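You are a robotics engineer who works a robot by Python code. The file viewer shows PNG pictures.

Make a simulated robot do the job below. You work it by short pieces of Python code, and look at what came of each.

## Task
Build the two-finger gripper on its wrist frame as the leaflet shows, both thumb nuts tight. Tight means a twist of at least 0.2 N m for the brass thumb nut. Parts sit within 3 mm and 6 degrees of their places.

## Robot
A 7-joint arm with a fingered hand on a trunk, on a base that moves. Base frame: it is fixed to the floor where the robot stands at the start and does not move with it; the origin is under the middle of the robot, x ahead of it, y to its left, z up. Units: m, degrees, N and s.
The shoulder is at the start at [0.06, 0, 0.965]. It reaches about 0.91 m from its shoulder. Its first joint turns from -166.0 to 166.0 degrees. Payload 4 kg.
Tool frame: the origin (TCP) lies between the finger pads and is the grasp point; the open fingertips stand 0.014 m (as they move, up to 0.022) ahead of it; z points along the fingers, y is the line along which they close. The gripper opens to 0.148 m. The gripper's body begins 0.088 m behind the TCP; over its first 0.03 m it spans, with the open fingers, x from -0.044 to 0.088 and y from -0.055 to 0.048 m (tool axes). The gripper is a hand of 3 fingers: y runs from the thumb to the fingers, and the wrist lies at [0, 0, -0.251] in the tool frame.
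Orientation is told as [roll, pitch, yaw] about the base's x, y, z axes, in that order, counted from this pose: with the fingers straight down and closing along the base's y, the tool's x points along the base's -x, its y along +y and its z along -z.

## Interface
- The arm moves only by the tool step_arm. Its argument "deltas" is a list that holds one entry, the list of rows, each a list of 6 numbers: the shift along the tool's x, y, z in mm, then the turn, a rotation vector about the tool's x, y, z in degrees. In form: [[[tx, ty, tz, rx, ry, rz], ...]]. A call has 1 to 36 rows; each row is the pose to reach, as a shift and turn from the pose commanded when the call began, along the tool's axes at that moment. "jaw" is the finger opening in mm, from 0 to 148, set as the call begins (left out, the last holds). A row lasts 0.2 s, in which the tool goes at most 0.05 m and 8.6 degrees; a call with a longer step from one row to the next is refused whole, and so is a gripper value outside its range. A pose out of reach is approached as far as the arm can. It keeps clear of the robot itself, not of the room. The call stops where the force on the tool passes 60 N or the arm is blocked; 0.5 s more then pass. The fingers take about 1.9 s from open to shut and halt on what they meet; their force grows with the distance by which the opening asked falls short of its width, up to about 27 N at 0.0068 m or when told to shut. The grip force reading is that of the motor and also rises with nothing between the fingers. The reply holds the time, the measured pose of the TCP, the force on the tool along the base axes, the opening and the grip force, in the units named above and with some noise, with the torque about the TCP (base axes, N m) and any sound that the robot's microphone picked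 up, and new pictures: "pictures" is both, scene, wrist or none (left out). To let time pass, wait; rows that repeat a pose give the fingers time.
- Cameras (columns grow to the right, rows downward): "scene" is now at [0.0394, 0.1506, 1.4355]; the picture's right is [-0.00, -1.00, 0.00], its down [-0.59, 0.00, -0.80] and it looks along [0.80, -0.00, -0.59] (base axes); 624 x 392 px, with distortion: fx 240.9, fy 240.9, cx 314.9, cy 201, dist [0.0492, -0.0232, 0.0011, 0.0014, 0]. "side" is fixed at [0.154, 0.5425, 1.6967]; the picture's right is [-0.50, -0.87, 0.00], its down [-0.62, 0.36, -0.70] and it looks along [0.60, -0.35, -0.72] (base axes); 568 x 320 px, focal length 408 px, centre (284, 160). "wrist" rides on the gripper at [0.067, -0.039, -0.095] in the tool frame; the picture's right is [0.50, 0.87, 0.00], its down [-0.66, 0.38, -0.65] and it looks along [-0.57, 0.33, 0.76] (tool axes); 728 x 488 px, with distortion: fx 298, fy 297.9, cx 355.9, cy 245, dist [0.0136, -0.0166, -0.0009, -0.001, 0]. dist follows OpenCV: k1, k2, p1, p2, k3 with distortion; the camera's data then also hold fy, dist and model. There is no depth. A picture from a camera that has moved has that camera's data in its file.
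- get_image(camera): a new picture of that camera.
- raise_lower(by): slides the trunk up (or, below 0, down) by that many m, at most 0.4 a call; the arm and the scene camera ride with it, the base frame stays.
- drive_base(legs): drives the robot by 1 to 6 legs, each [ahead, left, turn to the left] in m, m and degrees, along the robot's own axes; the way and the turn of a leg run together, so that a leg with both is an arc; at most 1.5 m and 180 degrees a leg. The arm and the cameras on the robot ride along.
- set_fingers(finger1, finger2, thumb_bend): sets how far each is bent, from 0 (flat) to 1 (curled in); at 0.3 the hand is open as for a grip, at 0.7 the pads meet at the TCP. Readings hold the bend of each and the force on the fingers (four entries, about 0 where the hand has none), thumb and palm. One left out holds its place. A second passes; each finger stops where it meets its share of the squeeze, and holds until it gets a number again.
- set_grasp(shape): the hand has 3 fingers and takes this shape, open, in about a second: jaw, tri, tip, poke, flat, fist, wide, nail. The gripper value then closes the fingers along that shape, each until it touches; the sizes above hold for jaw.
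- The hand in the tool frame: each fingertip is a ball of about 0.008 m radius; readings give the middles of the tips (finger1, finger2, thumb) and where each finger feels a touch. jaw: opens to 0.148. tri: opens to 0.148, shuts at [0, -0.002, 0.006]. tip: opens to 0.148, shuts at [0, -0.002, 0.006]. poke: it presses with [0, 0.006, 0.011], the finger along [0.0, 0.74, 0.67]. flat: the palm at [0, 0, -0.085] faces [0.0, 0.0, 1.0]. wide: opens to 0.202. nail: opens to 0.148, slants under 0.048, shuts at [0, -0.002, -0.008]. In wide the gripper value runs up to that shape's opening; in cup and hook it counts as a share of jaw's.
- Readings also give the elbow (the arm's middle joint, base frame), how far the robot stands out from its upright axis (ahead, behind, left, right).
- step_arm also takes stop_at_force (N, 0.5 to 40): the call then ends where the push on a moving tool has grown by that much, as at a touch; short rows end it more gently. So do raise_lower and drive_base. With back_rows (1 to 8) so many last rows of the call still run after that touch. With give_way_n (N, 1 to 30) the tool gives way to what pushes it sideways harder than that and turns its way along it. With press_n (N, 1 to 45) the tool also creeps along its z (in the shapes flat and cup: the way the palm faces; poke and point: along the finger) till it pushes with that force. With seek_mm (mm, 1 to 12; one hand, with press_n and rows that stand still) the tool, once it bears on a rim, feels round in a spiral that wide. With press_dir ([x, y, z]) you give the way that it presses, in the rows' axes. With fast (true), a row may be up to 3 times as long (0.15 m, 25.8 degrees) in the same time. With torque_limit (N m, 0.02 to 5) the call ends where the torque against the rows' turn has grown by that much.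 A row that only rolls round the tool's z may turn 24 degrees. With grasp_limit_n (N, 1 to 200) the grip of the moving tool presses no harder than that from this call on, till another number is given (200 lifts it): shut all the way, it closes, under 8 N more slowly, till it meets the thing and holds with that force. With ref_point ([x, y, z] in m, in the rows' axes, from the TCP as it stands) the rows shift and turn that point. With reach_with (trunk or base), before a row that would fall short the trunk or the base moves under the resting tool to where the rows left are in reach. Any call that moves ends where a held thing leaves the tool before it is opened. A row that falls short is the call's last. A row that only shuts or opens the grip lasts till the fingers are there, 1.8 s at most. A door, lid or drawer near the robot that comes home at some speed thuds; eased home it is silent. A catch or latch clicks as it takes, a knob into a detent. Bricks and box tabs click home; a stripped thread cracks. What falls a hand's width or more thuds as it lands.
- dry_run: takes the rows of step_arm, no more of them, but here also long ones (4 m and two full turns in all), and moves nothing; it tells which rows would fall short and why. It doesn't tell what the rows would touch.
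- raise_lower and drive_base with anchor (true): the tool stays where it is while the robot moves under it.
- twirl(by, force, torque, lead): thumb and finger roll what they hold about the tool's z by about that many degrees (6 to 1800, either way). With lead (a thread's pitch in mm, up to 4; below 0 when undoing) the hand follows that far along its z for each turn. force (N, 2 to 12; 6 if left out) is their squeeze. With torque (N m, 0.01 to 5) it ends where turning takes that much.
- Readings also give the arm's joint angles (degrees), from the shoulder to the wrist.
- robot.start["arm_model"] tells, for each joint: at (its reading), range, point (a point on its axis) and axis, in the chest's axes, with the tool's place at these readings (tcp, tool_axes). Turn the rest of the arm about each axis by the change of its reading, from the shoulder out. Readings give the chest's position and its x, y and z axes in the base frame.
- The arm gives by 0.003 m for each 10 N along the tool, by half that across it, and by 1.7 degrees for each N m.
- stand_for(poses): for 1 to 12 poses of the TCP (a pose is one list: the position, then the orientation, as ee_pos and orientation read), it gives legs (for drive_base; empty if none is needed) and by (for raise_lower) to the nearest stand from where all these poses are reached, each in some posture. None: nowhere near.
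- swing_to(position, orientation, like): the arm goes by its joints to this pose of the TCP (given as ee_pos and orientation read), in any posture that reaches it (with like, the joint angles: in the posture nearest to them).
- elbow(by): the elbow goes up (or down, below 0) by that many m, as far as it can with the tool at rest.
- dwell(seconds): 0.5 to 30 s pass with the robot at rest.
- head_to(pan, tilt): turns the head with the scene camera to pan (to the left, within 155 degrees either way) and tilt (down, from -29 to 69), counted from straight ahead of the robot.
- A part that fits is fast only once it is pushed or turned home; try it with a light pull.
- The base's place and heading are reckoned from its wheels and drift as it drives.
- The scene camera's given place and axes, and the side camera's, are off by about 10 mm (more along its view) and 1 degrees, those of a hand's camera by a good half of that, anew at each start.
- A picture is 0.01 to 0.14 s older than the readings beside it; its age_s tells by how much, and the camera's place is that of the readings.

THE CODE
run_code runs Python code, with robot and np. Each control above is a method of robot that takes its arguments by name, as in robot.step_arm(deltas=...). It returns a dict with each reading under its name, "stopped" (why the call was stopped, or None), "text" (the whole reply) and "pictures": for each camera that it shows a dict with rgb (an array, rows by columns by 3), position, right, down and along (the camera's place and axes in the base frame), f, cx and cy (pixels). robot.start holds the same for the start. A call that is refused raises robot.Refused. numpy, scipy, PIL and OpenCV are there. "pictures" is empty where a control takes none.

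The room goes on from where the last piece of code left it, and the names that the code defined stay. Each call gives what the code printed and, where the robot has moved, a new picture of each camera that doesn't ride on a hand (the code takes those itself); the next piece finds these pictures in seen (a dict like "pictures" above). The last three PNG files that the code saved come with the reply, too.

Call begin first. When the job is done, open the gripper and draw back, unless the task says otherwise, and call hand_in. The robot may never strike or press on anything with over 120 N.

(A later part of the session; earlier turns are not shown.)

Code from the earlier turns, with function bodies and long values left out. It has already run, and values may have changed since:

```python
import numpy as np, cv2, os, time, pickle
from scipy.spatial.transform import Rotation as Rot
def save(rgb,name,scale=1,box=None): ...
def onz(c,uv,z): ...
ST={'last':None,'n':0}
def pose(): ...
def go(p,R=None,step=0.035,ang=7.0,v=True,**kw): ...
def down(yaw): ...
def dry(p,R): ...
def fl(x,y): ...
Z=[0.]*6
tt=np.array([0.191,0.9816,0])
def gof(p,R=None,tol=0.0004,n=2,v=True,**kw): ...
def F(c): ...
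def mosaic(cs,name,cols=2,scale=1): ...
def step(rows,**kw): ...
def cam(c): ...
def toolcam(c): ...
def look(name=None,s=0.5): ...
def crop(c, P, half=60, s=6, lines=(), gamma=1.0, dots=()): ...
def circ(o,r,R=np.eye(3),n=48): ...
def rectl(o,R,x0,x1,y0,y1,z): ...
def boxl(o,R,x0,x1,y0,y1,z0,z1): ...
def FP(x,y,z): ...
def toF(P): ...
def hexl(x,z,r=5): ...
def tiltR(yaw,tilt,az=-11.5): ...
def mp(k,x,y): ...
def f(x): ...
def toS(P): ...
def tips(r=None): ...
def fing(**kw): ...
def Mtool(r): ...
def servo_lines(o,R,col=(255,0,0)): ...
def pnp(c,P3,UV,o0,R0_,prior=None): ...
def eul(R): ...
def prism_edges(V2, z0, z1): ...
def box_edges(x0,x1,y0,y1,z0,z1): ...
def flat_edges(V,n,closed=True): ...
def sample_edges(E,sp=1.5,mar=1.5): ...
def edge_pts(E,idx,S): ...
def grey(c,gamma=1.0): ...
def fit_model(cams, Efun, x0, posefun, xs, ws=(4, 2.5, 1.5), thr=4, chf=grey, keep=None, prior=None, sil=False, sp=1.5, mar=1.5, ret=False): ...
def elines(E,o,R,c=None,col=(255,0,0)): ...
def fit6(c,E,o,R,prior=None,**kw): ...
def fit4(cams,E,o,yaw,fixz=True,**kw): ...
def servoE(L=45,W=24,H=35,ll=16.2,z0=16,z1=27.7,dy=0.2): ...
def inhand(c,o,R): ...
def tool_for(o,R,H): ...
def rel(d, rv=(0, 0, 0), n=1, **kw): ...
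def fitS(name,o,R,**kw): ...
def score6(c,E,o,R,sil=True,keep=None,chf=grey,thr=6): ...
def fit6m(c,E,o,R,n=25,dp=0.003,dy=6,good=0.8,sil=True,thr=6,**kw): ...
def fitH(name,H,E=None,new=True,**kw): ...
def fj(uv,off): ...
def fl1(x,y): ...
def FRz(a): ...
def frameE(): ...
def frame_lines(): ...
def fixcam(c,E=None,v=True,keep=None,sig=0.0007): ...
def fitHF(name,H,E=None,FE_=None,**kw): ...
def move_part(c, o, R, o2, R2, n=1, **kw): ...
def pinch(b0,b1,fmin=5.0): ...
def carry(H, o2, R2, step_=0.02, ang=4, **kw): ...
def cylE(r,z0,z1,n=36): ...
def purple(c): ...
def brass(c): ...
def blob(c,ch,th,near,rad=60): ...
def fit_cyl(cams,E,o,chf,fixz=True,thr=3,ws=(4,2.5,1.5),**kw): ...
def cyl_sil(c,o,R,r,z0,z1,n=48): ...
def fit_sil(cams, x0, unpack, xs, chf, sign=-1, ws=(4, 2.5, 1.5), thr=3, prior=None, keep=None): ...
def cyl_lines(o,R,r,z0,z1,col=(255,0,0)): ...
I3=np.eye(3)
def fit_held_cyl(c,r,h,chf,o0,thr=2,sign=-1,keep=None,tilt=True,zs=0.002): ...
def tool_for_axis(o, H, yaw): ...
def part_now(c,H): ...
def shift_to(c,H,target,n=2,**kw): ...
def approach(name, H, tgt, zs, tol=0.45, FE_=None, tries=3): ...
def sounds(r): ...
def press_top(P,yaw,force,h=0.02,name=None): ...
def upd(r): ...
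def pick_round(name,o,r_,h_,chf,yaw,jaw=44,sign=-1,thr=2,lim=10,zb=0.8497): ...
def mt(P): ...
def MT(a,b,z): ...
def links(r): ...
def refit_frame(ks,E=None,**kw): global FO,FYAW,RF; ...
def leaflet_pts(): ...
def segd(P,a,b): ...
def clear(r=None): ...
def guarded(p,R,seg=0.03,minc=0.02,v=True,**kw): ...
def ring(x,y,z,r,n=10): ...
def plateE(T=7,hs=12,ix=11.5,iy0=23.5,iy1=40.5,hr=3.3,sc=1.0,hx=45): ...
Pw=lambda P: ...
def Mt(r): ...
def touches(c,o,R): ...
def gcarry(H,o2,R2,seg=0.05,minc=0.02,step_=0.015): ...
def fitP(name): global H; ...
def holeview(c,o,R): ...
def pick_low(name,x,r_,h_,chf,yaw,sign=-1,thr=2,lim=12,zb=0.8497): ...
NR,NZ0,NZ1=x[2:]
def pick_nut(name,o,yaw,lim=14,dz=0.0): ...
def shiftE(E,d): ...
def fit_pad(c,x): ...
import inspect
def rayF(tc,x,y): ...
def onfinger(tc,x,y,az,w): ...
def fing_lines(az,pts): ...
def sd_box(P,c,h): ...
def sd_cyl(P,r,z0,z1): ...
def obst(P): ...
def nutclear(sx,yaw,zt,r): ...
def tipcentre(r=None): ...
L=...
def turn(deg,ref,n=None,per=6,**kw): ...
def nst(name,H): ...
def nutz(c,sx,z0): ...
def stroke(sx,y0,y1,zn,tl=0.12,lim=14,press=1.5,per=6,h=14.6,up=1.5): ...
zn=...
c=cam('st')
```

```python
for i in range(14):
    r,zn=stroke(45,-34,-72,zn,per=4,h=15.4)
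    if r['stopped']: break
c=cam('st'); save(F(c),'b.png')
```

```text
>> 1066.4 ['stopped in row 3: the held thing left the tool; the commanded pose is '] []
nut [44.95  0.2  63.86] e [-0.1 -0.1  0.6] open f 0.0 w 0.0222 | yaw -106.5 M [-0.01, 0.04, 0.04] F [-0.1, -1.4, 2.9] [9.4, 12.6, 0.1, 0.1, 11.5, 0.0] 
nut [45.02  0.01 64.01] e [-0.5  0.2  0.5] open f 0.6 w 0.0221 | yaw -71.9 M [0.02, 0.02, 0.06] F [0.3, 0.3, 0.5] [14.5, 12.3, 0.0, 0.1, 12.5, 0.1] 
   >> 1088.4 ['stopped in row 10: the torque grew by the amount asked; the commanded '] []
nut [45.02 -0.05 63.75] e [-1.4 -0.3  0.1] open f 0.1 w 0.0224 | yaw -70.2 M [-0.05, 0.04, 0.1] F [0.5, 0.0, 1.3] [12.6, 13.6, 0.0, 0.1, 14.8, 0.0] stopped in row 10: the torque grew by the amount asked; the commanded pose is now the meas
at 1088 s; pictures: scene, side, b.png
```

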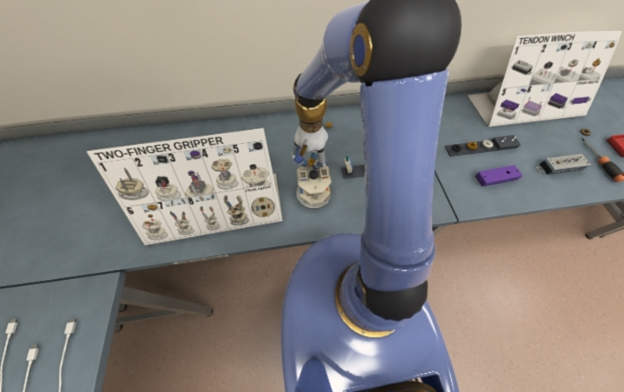

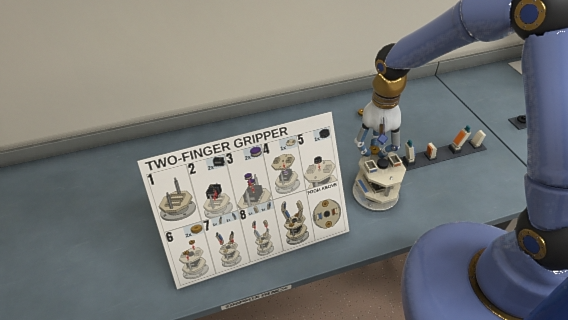

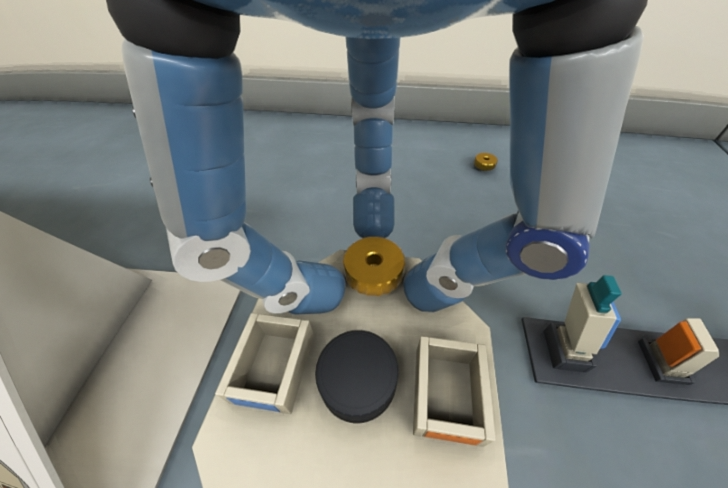

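```python
def mom(n=5):
    M=[];Fo=[]
    for i in range(n):
        r=upd(robot.dwell(seconds=0.5)); M.append(r['moment']); Fo.append(r['mean force'])
    return np.mean(M,0),np.mean(Fo,0)
def regrip(sx,y0,zn,lim=14,h=15.0,up=1.5):
    r=step([Z,Z,[0,0,-up/2,0,0,0],[0,0,-up,0,0,0]],jaw=31)
    for k in range(3):
        ycur=ST['last']['orientation'][2]
        if abs(ycur-y0)<1.5: break
        n=max(3,int(np.ceil(abs(y0-ycur)/12)))
        r=step([[0,0,0,0,0,(ycur-y0)*i/n] for i in range(1,n+1)],ref_point=[0.001,0.0008,0.0])
    c=fixcam(look('st'),v=False); o,info=nutz(c,sx,zn); fo=ST['last']['finger forces']
    if abs(o[2]-zn)<1.5: zn=0.5*(zn+o[2])
    pt,Rt=c['tool']; e=(FP(sx,0,zn+h)-Rt@np.array([0.0008,0.0004,0])-pt)*1000
    if np.linalg.norm(e)>4: print('ERR',e); raise RuntimeError('off')
    if np.linalg.norm(e)>0.9: rel(e,n=2)
    print('nut',o.round(2),'e',e.round(1),'open f',max(fo),end=' ')
    return zn
def shut(lim=14):
    r=step([Z]*4,jaw=0,grasp_limit_n=lim); return tipcentre(r)/1000
def stroke(sx,y0,y1,zn,tl=0.12,lim=14,press=1.5,per=6,h=15.0):
    zn=regrip(sx,y0,zn,h=h); tc_=shut(lim); ya=ST['last']['orientation'][2]
    r=turn(ya-y1,tc_,per=per,press_n=press,torque_limit=tl)
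    print('| yaw',ya,r['orientation'][2],'M',r['moment'],'F',r['ft_force'],r['finger forces'],(r['stopped'] or '')[:60])
    return r,zn-(ya-r['orientation'][2])/360
zn=regrip(45,-36,zn,h=14.8); M0,F0=mom(6); print('base',M0,F0)
tc_=shut(22); print(tc_,ST['last']['finger forces'],mom(3))
for i in range(4):
    r=turn(3,tc_,n=3,torque_limit=0.15); M,Fo=mom(4); print(r['orientation'][2],(M-M0).round(3),Fo.round(1),ST['last']['finger forces'],tips(),(r['stopped'] or '')[:50])
    if M[2]-M0[2]>0.18: break
```

```text
nut [45.03 -0.03 63.82] e [-0.9  0.1 -0.6] open f 0.1 base [-0.0083 -0.005   0.0033] [-0.0933  0.0717 -0.04  ]
[0.0005 0.0007] [12.6, 13.9, 0.1, 0.0, 13.3, 0.0] (array([-0.02  , -0.0467, -0.0033]), array([ 0.0367, -0.27  ,  0.0267]))
-39.2 [-0.004 -0.02   0.062] [-1.1 -0.5  0. ] [18.9, 19.3, 0.1, 0.1, 21.1, 0.0] (r18.7 a31 z5.1) (r17.3 a150 z5.2) (r17.2 a-89 z5.6) 
-41.5 [-0.002 -0.033  0.092] [ 1.9 -1.4 -0.5] [17.5, 21.3, 0.1, 0.1, 20.0, 0.0] (r18.7 a31 z5.1) (r18.0 a153 z5.4) (r17.2 a-89 z5.6) 
-45.0 [-0.009 -0.06   0.107] [ 2.5 -1.5 -0.1] [17.5, 21.7, 0.0, 0.0, 19.6, 0.0] (r18.7 a31 z5.1) (r18.7 a151 z5.6) (r17.2 a-89 z5.6) 
-47.9 [-0.002 -0.03   0.102] [ 2.3 -2.2  0.1] [17.5, 21.3, 0.0, 0.0, 20.2, 0.1] (r18.7 a31 z5.1) (r18.2 a151 z5.5) (r17.2 a-89 z5.6)
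at 1110 s; pictures: scene, side
```

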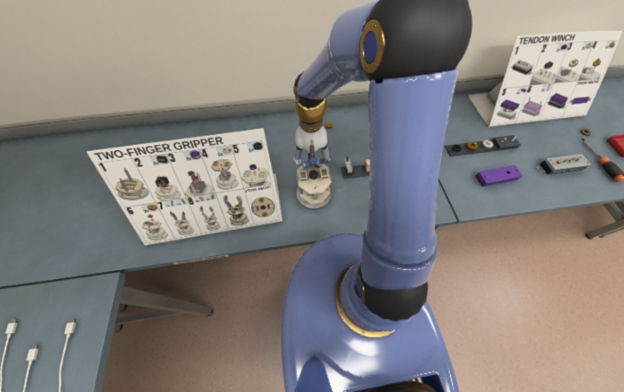

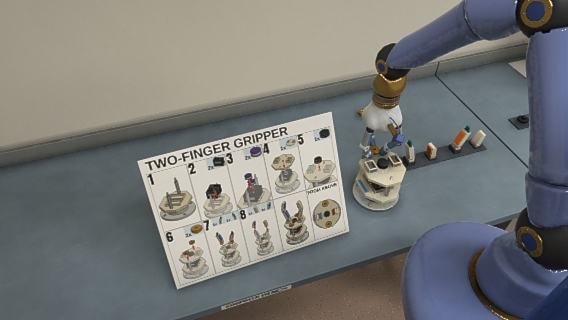

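```python
def tighten(tc_,y1,goal=0.29,d=6):
    while ST['last']['orientation'][2]-d>y1-1:
        r=turn(d,tc_,n=3,torque_limit=0.12); M,Fo=mom(4); print(r['orientation'][2],(M-M0).round(3),Fo.round(1),ST['last']['finger forces'],(r['stopped'] or '')[:50])
        if M[2]-M0[2]>goal: return True
    return False
ok=tighten(tc_,-72)
c=look('tA'); save(crop(toolcam(c),np.array([0,0,0.008]),(110,85),6,[],0.8)[0],'a.png')
```

```text
-53.8 [-0.012 -0.03   0.114] [ 1.  -2.2 -0.1] [18.0, 20.7, 0.0, 0.0, 20.8, 0.1] 
-59.7 [-0.024 -0.025  0.132] [-0.1 -1.  -0.1] [18.2, 19.9, 0.0, 0.1, 20.2, 0.0] 
-65.5 [-0.032 -0.017  0.147] [ 2.  -2.  -0.3] [18.1, 20.9, 0.1, 0.1, 19.2, 0.0] 
-71.8 [-0.002 -0.042  0.172] [ 1.8 -1.8 -0.3] [17.9, 21.2, 0.0, 0.0, 19.4, 0.1]
at 1122 s; pictures: scene, side, a.png
```

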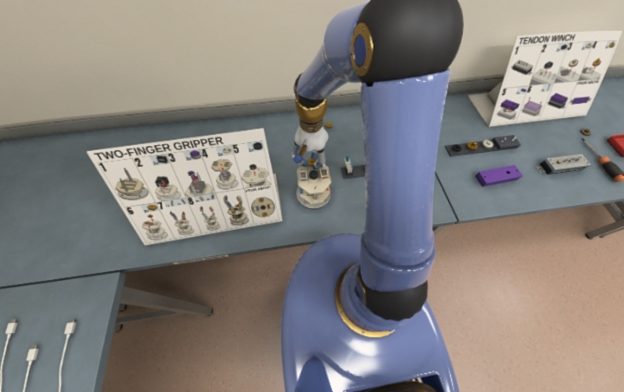

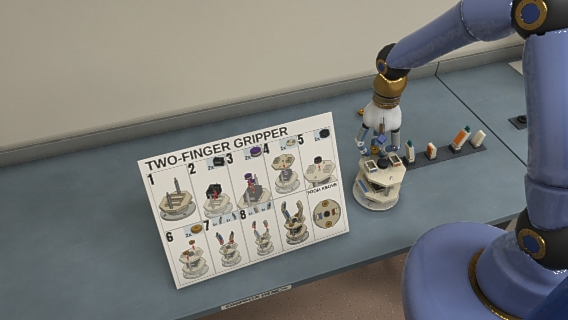

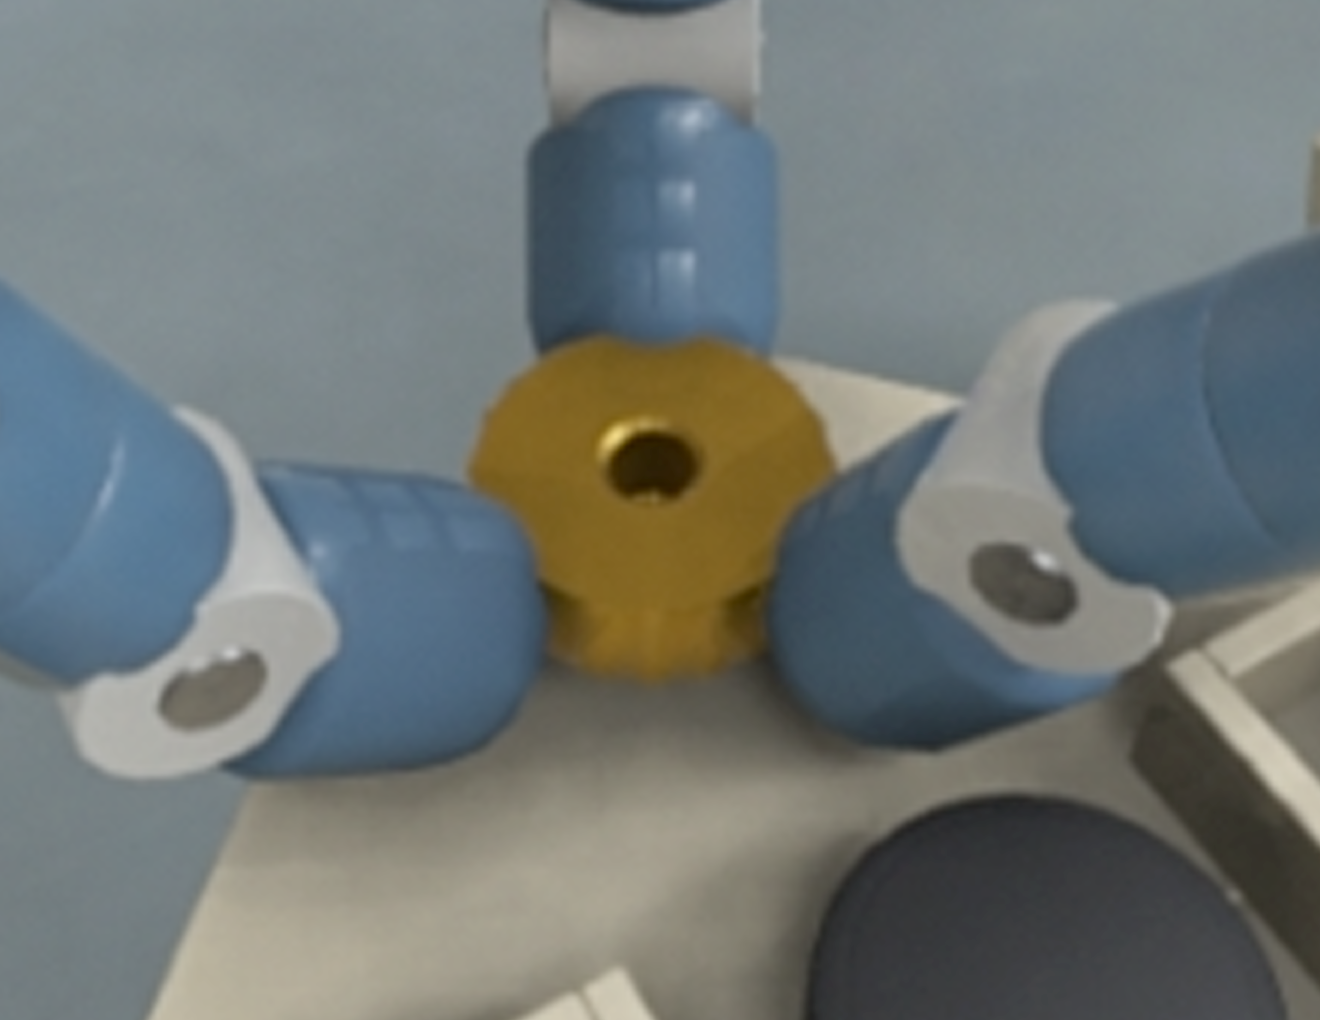

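```python
r=turn(-2,tc_,n=2)
zn=regrip(45,-35,zn,h=14.6); 
tc_=shut(22); print(tc_,ST['last']['finger forces'])
ok=tighten(tc_,-73,goal=0.28); print(ok)
```

```text
nut [45.76 -0.03 63.7 ] e [-0.7 -0.8 -2.8] open f 0.1 [0.0002 0.0011] [13.3, 13.9, 0.0, 0.0, 13.4, 0.0]
-41.0 [-0.009 -0.015  0.092] [-0.4 -0.8 -0. ] [19.0, 19.1, 0.0, 0.1, 19.5, 0.0] 
-46.5 [-0.007 -0.007  0.209] [-0.7 -0.   0. ] [19.4, 20.2, 0.0, 0.0, 20.1, 0.0] 
-52.6 [-0.002  0.005  0.202] [-0.7  0.9 -0.1] [19.1, 20.1, 0.0, 0.0, 19.9, 0.0] 
-58.6 [ 0.001 -0.033  0.264] [1.3 2.2 0.2] [21.4, 21.0, 0.0, 0.0, 19.4, 0.0] 
-64.5 [-0.047 -0.042  0.239] [2.  0.  0.1] [19.7, 23.6, 0.0, 0.1, 19.7, 0.0] 
-70.5 [-0.022 -0.005  0.309] [ 0.3 -0.6 -0. ] [20.5, 21.2, 0.1, 0.1, 21.3, 0.0] 
True
at 1147 s; pictures: scene, side
```

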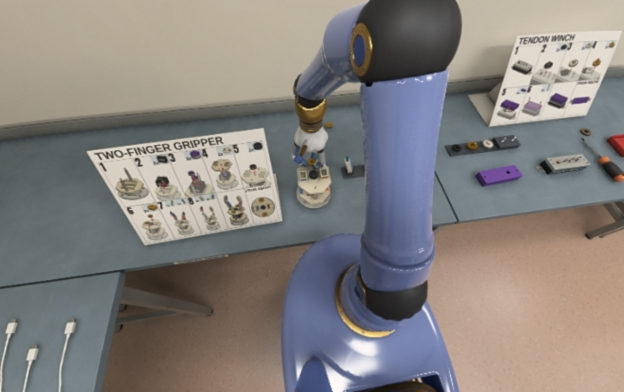

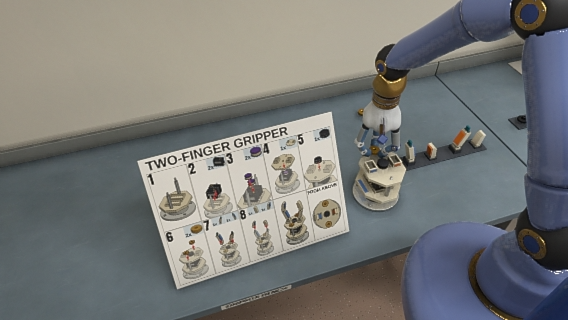

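```python
M,Fo=mom(8); print((M-M0).round(3),Fo.round(2),ST['last']['touch'],ST['last']['finger forces'])
r=turn(-2.5,tc_,n=2); print(r['moment'])
r=step([Z]*5,jaw=31); print(r['finger forces'],r['moment'])
r=rel([0,0,45],n=6); print(r['stopped'])
c=fixcam(look('nA20')); print(nutz(c,45,63.7)); save(F(c),'b.png')
```

```text
[-0.028 -0.036  0.339] [-0.29 -0.5  -0.13] [[0.0107, 0.0069, 0.0045], [-0.0121, 0.0062, 0.0059], [0.0008, -0.0136, 0.0045]] [20.3, 21.8, 0.0, 0.1, 21.1, 0.0]
[-0.01, -0.02, 0.27]
[0.1, 0.3, 0.0, 0.1, 0.0, 0.0] [0.02, 0.03, -0.01]
None
  fixcam [0.27 0.63 0.23] 228 0.373
(array([45.3538,  0.0593, 63.4343]), {'n': 47, 'med': 0.241})
at 1156 s; pictures: scene, side, b.png
```

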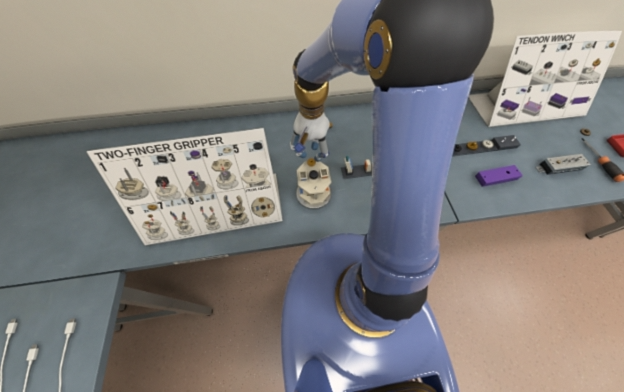

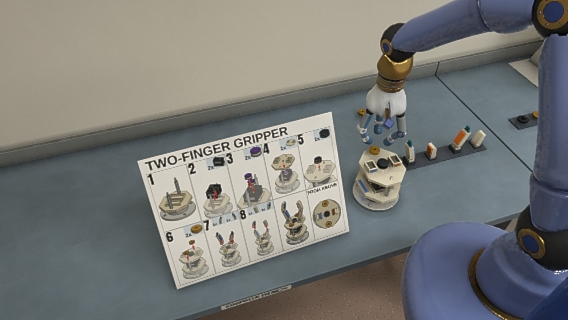

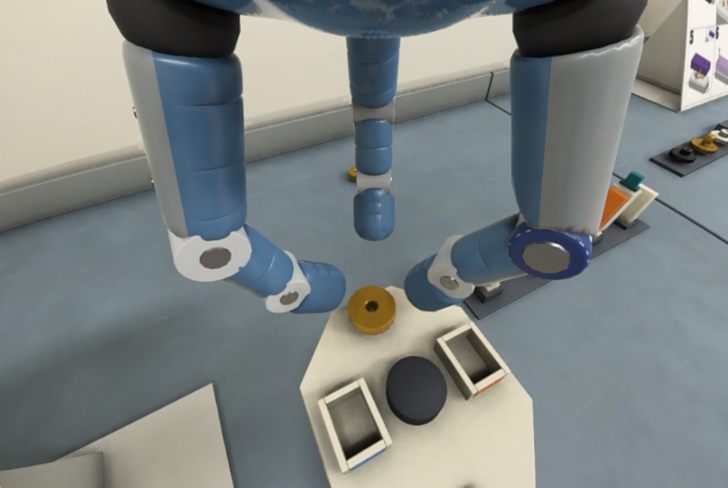

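```python
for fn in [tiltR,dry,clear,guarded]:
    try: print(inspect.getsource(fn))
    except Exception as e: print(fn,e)
nB=np.array([0.895,-0.16,0.8545])
r=step([Z]*2,jaw=48)
go(np.array([0.74,-0.10,1.03]),down(-42))
c=look('nB0')
x,info=fit_sil([c],nB,lambda y,j:(y[:3],I3,NR,0,NZ1-NZ0),[.001]*3,brass,thr=3,ws=(8,4,2.5,1.5),prior=lambda y:[(y[2]-0.8545)/0.0005]); print(x,info)
save(F(c),'b.png'); save(crop(c,x,(45,45),8,cyl_lines(x,I3,NR,0,NZ1-NZ0),0.8)[0],'a.png')
for tl in (0,3,5,8):
    R=Rot.from_rotvec(-tt*np.radians(tl)).as_matrix()@down(-42); print(tl,R[:,2].round(2),dry(np.r_[nB[:2],0.867],R))
```

```text
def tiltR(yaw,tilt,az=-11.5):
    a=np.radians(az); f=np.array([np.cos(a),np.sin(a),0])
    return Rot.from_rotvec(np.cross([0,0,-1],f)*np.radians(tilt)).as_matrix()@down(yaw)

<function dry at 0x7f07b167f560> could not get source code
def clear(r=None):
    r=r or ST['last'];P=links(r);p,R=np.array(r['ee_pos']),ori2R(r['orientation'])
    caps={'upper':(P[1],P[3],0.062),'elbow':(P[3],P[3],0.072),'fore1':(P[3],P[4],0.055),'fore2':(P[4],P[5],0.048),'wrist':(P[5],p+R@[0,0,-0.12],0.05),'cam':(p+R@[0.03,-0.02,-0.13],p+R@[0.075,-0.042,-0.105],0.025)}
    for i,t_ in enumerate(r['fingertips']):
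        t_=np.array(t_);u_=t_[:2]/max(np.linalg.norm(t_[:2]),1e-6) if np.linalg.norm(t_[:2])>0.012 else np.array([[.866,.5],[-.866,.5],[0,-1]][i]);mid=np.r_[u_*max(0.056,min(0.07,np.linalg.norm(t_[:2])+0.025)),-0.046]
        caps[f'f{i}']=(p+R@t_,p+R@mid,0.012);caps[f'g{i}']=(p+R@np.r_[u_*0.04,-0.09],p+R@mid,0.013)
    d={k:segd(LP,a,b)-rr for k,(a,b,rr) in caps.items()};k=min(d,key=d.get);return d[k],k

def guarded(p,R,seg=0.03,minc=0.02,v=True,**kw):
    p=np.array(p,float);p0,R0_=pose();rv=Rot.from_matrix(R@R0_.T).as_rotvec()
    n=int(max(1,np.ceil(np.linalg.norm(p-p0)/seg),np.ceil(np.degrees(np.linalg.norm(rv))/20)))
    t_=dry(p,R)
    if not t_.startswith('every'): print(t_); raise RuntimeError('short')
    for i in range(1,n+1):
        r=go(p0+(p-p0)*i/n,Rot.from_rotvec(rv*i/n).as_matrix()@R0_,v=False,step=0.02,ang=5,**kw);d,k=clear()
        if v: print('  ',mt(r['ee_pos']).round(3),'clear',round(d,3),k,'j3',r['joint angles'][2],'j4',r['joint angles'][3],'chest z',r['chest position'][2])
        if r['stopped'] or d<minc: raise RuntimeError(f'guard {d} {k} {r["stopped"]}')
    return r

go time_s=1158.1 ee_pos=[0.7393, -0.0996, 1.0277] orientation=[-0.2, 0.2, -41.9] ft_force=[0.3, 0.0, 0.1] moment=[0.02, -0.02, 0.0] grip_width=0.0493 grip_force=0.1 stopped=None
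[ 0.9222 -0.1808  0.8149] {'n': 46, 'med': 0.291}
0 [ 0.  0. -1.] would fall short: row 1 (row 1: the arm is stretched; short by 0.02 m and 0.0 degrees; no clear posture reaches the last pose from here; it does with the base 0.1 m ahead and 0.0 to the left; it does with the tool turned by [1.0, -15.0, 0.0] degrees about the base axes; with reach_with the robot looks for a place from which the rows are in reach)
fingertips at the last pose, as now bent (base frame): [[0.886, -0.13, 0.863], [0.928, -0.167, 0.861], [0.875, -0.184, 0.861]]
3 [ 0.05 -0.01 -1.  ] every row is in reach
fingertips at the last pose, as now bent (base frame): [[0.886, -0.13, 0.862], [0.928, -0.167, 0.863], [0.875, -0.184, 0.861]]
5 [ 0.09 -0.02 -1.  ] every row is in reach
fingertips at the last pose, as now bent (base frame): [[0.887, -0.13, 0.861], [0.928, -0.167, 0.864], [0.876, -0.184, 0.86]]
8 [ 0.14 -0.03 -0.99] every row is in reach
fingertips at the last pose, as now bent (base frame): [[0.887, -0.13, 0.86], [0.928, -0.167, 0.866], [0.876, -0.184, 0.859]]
at 1159 s; pictures: scene, side, b.png, a.png
```

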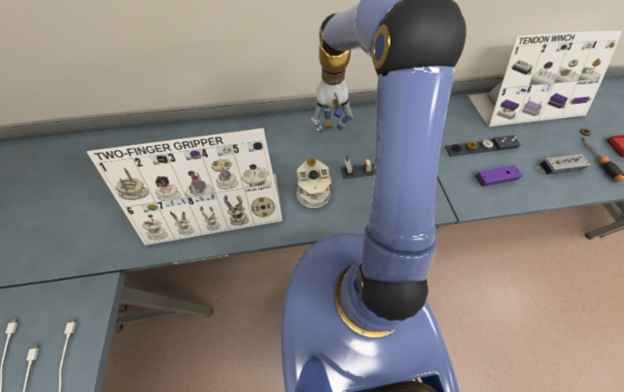

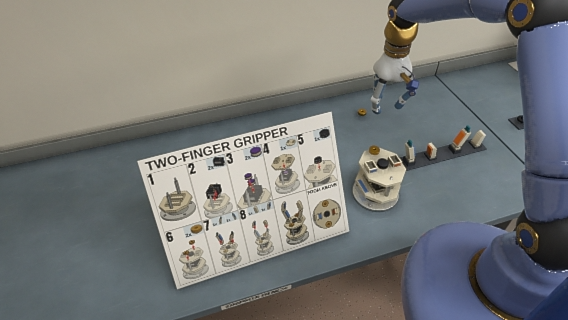

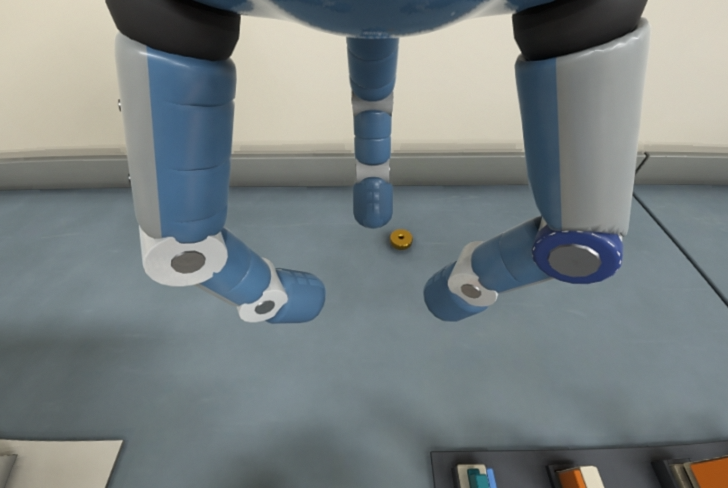

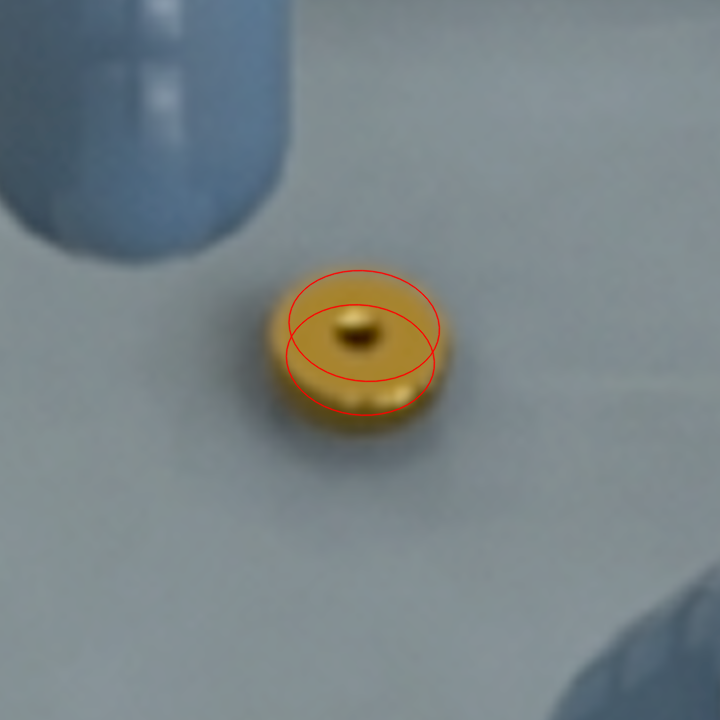

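```python
u=np.array(fl(2*401,2*236.5)); P=np.ravel(onz(c,u,0.8633)); print(P)
nB=np.r_[P[:2],0.8545]
RB=tiltR(-42,6,-15); print(dry(np.r_[nB[:2],0.865],RB))
r=gof(np.r_[nB[:2],0.905]-np.r_[RB[:2,2]*0.035,0],RB); print(r['joint angles'],r['chest position'])
c=look('nB1')
def fit_nut(c,x0):
    x,info=fit_sil([c],x0[:2],lambda y,j:(np.r_[y[:2],0.8545],I3,NR,0,NZ1-NZ0),[.001]*2,brass,thr=3,ws=(8,4,2.5,1.5)); print(x,info); return np.r_[x,0.8545]
nB=fit_nut(c,nB)
save(F(c),'b.png'); save(crop(c,nB,(45,45),8,cyl_lines(nB,I3,NR,0,NZ1-NZ0),0.8)[0],'a.png')
```

```text
[ 0.8872 -0.1666  0.8633]
every row is in reach
fingertips at the last pose, as now bent (base frame): [[0.879, -0.136, 0.859], [0.921, -0.174, 0.863], [0.868, -0.191, 0.858]]
gof time_s=1161.5 ee_pos=[0.8823, -0.1644, 0.9032] orientation=[2.6, -5.3, -42.0] ft_force=[-0.6, 0.7, 0.0] moment=[0.03, -0.02, 0.0] grip_width=0.0493 grip_force=0.1 stopped=None
[7.4, 68.5, 9.7, 44.6, -10.4, 61.6, -58.7] [0.1795, 0.0138, 1.1531]
[ 0.8866 -0.1675] {'n': 45, 'med': 0.112}
at 1162 s; pictures: scene, side, b.png, a.png
```

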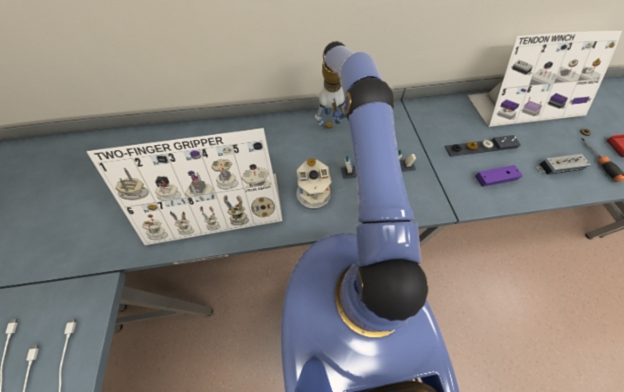

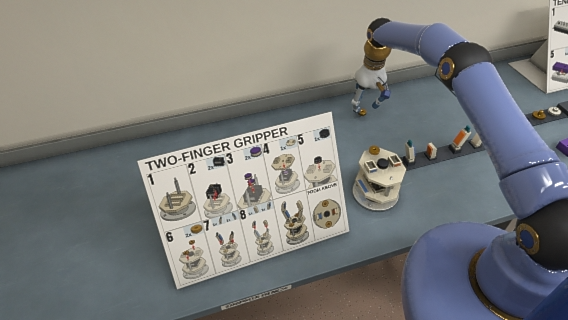

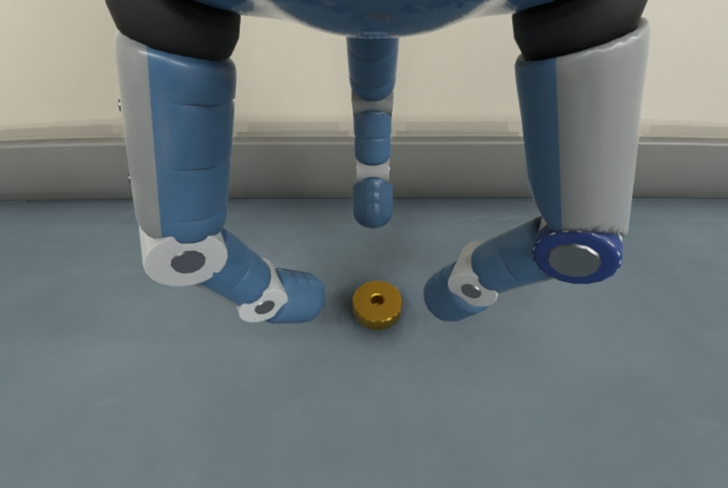

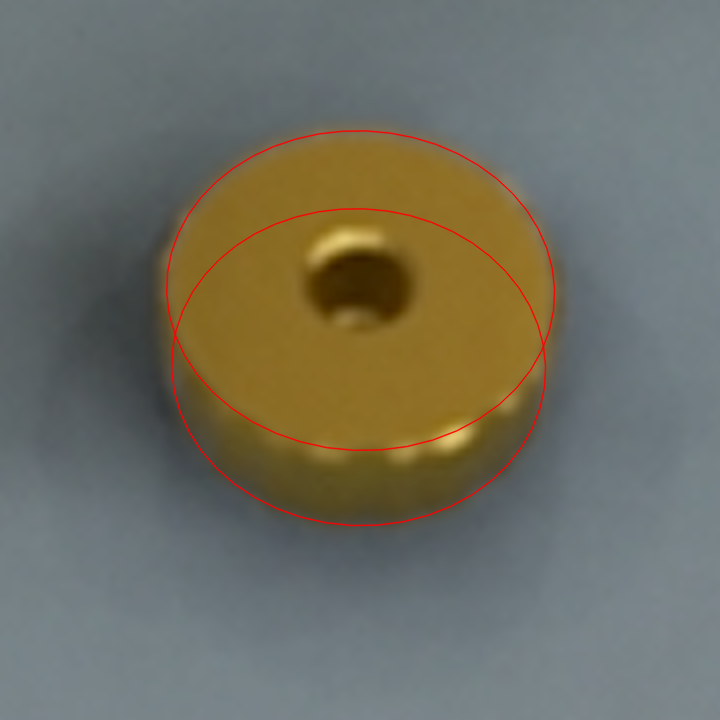

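```python
RB=tiltR(-42,3.5,-15); pB=np.r_[nB[:2],0.8605]-RB[:,2]*0.006
print(dry(pB,RB))
r=gof(pB+[0,0,0.002],RB,stop_at_force=3); c=look('nB2'); nB=fit_nut(c,nB)
pB=np.r_[nB[:2],0.8605]-RB[:,2]*0.006; e=(pB-c['tool'][0])*1000; print(e)
r=rel(e,n=3,stop_at_force=3); print(r['stopped'],r['ee_pos'],r['finger forces'])
r=step([Z]*6,jaw=0,grasp_limit_n=14); print(r['grip_width'],tips(),r['finger forces'])
r=rel([-3,0,16],n=3); c=look('nB3'); print(ST['last']['grip_width'],tips(),ST['last']['finger forces'])
H,tcam=fit_held_cyl(c,NR,NZ1-NZ0,brass,np.array([0.001,0,0.0115]),thr=3,zs=0.0005)
save(crop(tcam,H[0],(90,70),7,cyl_lines(*H,NR,0,NZ1-NZ0),0.7)[0],'a.png')
```

```text
every row is in reach
fingertips at the last pose, as now bent (base frame): [[0.877, -0.136, 0.862], [0.918, -0.174, 0.864], [0.865, -0.191, 0.861]]
gof time_s=1166.1 ee_pos=[0.8843, -0.1684, 0.8684] orientation=[1.7, -3.2, -41.9] ft_force=[0.0, 0.4, -0.7] moment=[0.03, 0.0, 0.01] grip_width=0.0493 grip_force=0.0 stopped=None
[ 0.8873 -0.167 ] {'n': 46, 'med': 0.087}
[ 1.2363  0.444  -1.4413]
None [0.8877, -0.1673, 0.8657] [0.1, 0.0, 0.0, 0.0, 0.0, 0.0]
0.0209 (r19.3 a28 z5.0) (r17.5 a148 z6.5) (r17.8 a-90 z6.6) [9.2, 9.7, 0.1, 0.0, 9.7, 0.0]
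0.02 (r18.5 a33 z6.8) (r17.5 a148 z6.5) (r17.8 a-90 z6.6) [8.2, 9.7, 0.1, 0.1, 9.7, 0.1]
held [ 1.26 -0.01 11.45] [2.1 2.9] {'n': 46, 'med': 0.192}
at 1171 s; pictures: scene, side, a.png
```

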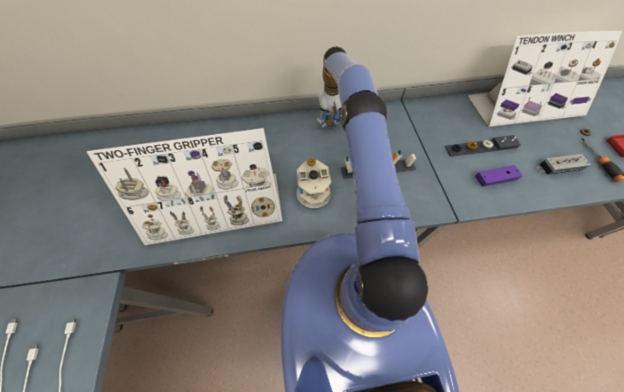

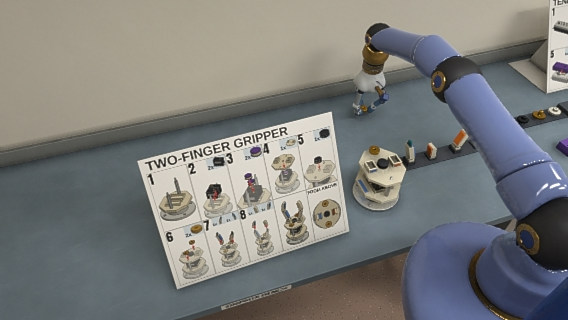

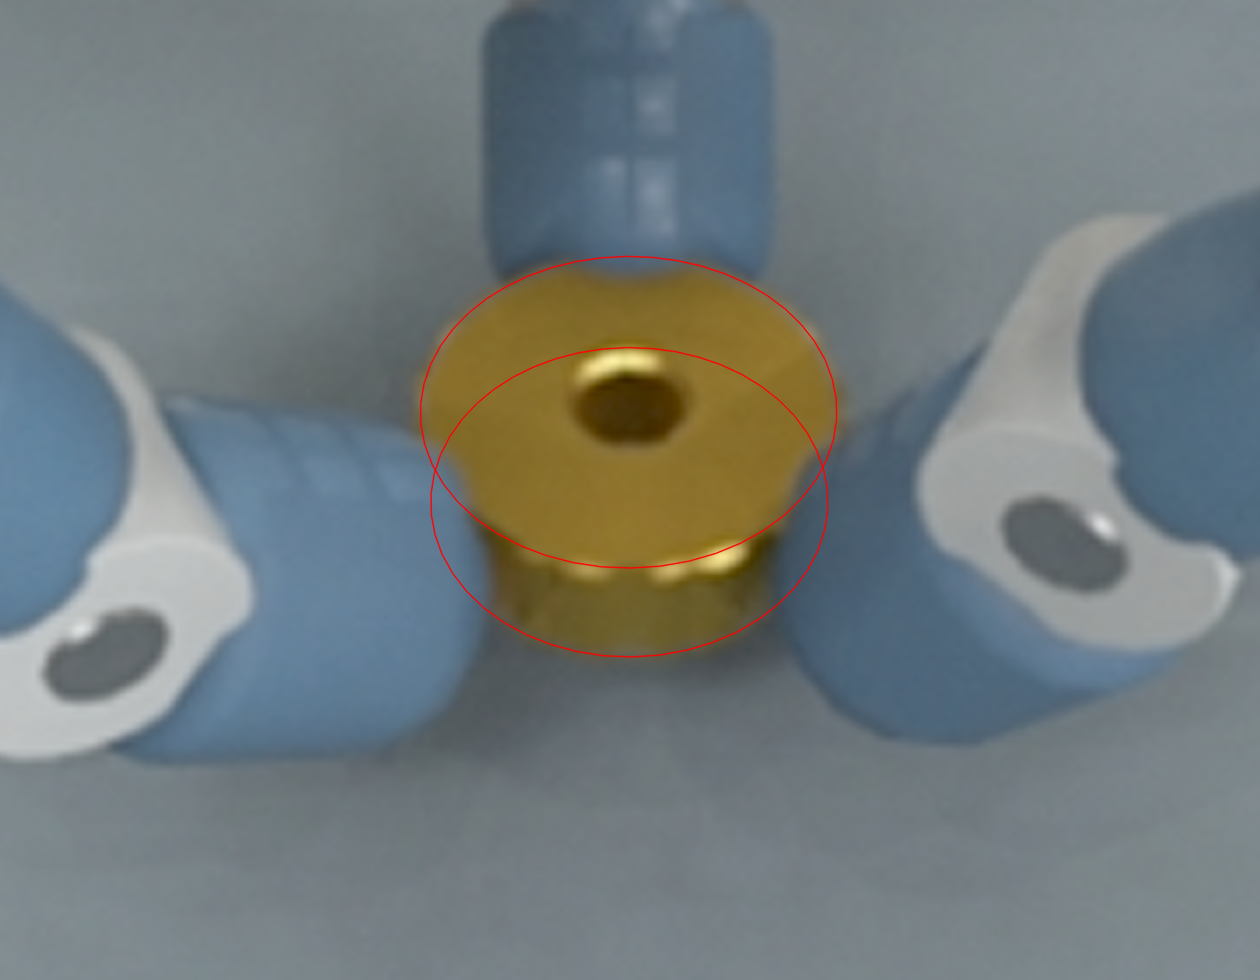

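```python
HB=(H[0]-H[1][:,2]*NZ0/1000,H[1])
p,R=pose(); o,Rp=p+R@HB[0],R@HB[1]; print(o,Rp[:,2])
nB=np.array([0.83,-0.152,0.8545])
carry(HB,np.r_[nB[:2],0.866],Rp)
carry(HB,np.r_[nB[:2],0.854],Rp)
r=rel([0,0,-7],n=7,stop_at_force=2.5); print(r['stopped'],r['ee_pos'],r['finger forces'])
r=step([Z]*5,jaw=46); rel([0,0,10],n=2)
r=gof(np.r_[nB[:2],0.878],down(-42),v=False); c=look('nB4'); nB=fit_nut(c,nB)
HN=pick_nut('nB',nB,-42,lim=14,dz=-0.0015); print(ST['last']['ee_pos'],tipcentre())
H,tcam=fit_held_cyl(cam('nBc'),NR,NZ1-NZ0,brass,np.array([0.0015,0.0005,0.011]),thr=3,zs=0.0003)
```

```text
[ 0.8834 -0.1665  0.8667] [0.0004 0.0081 1.    ]
   >> 1175.0 ['stopped in row 7: the force on the tool changed by as much as was aske'] []
stopped in row 7: the force on the tool changed by as much as was asked; the commanded pose now lies on the row's line, as far along as the tool got [0.8297, -0.1516, 0.8658] [13.0, 14.1, 0.1, 0.0, 14.9, 0.0]
[ 0.8255 -0.1529] {'n': 46, 'med': 0.169}
[ 0.825  -0.152   0.8549] {'n': 47, 'med': 0.112} tool [ 0.8256 -0.1522  0.8674]
0.0215 (r18.4 a34 z6.3) (r19.8 a148 z5.2) (r17.0 a-90 z6.3) [9.2, 9.0, 0.0, 0.0, 9.7, 0.1]
0.0215 (r18.4 a34 z6.3) (r19.8 a148 z5.2) (r17.0 a-90 z6.3) [9.2, 8.9, 0.0, 0.0, 9.6, 0.1]
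held [ 0.51  1.17 11.5 ] [0.3 0. ] {'n': 43, 'med': 0.114}
[0.8261, -0.1533, 0.8837] [-0.778   1.3703]
held [ 0.86  0.97 11.05] [0.7 0.7] {'n': 43, 'med': 0.166}
at 1187 s; pictures: scene, side, a.png
```

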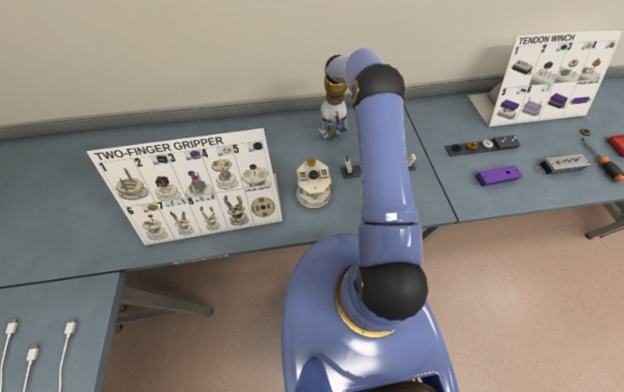

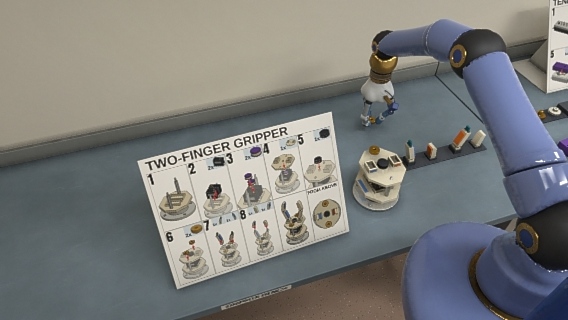

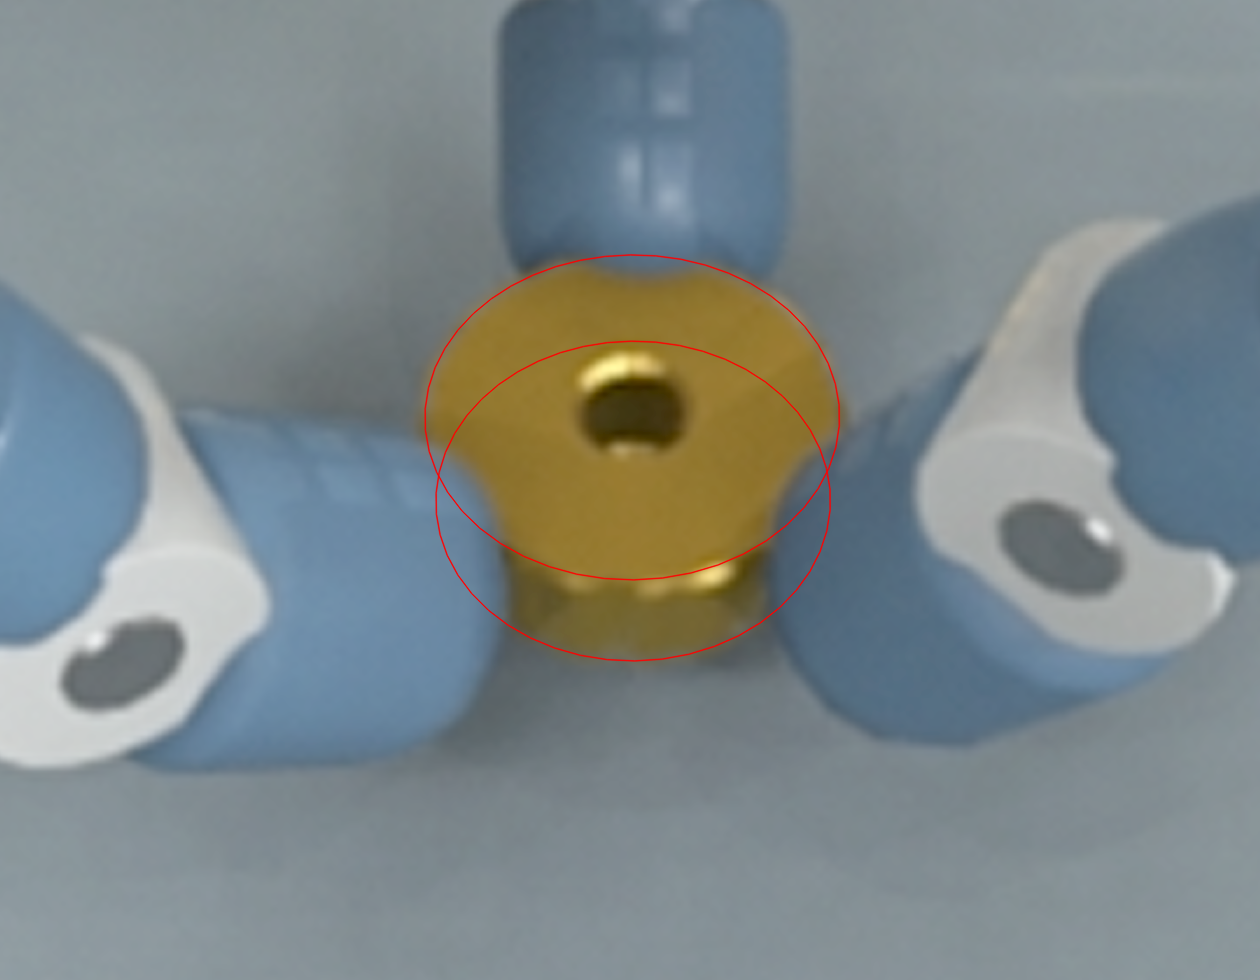

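```python
H,tcam=fit_held_cyl(cam('nBc'),NR,NZ1-NZ0,brass,np.array([0.0,0.0014,0.0122]),thr=3,zs=0.0003)
HN=(H[0]+[0,0,NZ0/1000],np.diag([1,-1,-1.]))
p,R=pose(); o,Rp=p+R@HN[0],R@HN[1]
carry(HN,np.r_[0.80,-0.14,1.015],down(-42)@HN[1])
Rn=down(50)@HN[1]
gcarry(HN,FP(-45,0,117),Rn)
gcarry(HN,FP(-45,0,108),Rn)
c=fixcam(look('nB5')); save(F(c),'b.png')
H,tcam=fit_held_cyl(c,NR,NZ1-NZ0,brass,H[0],thr=3,zs=0.0003); print(tipcentre())
mosaic([crop(c,FP(-45,0,65),(30,30),12,L,1.6)[0],crop(c,FP(-45,0,65),(30,30),12,[],1.6)[0]],'a.png')
```

```text
held [ 0.03  1.44 12.12] [-0.1 -1. ] {'n': 45, 'med': 0.171}
   [0.556 0.119 1.03 ] clear 0.084 g1 [22.8, 8.4, 36.9, 128.4, -7.1, 45.0, -132.0] [9.3, 8.9, 0.0, 0.0, 9.6, 0.0]
   [0.558 0.118 1.021] clear 0.08 g1 [22.3, 9.6, 36.6, 128.8, -8.1, 43.8, -130.9] [9.3, 8.9, 0.0, 0.0, 9.6, 0.0]
  fixcam [0.04 1.14 0.23] 200 0.337
held [-0.83  1.97 13.45] [ 0.  -0.3] {'n': 45, 'med': 0.218}
[-0.4     1.3211]
at 1200 s; pictures: scene, side, b.png, a.png
```

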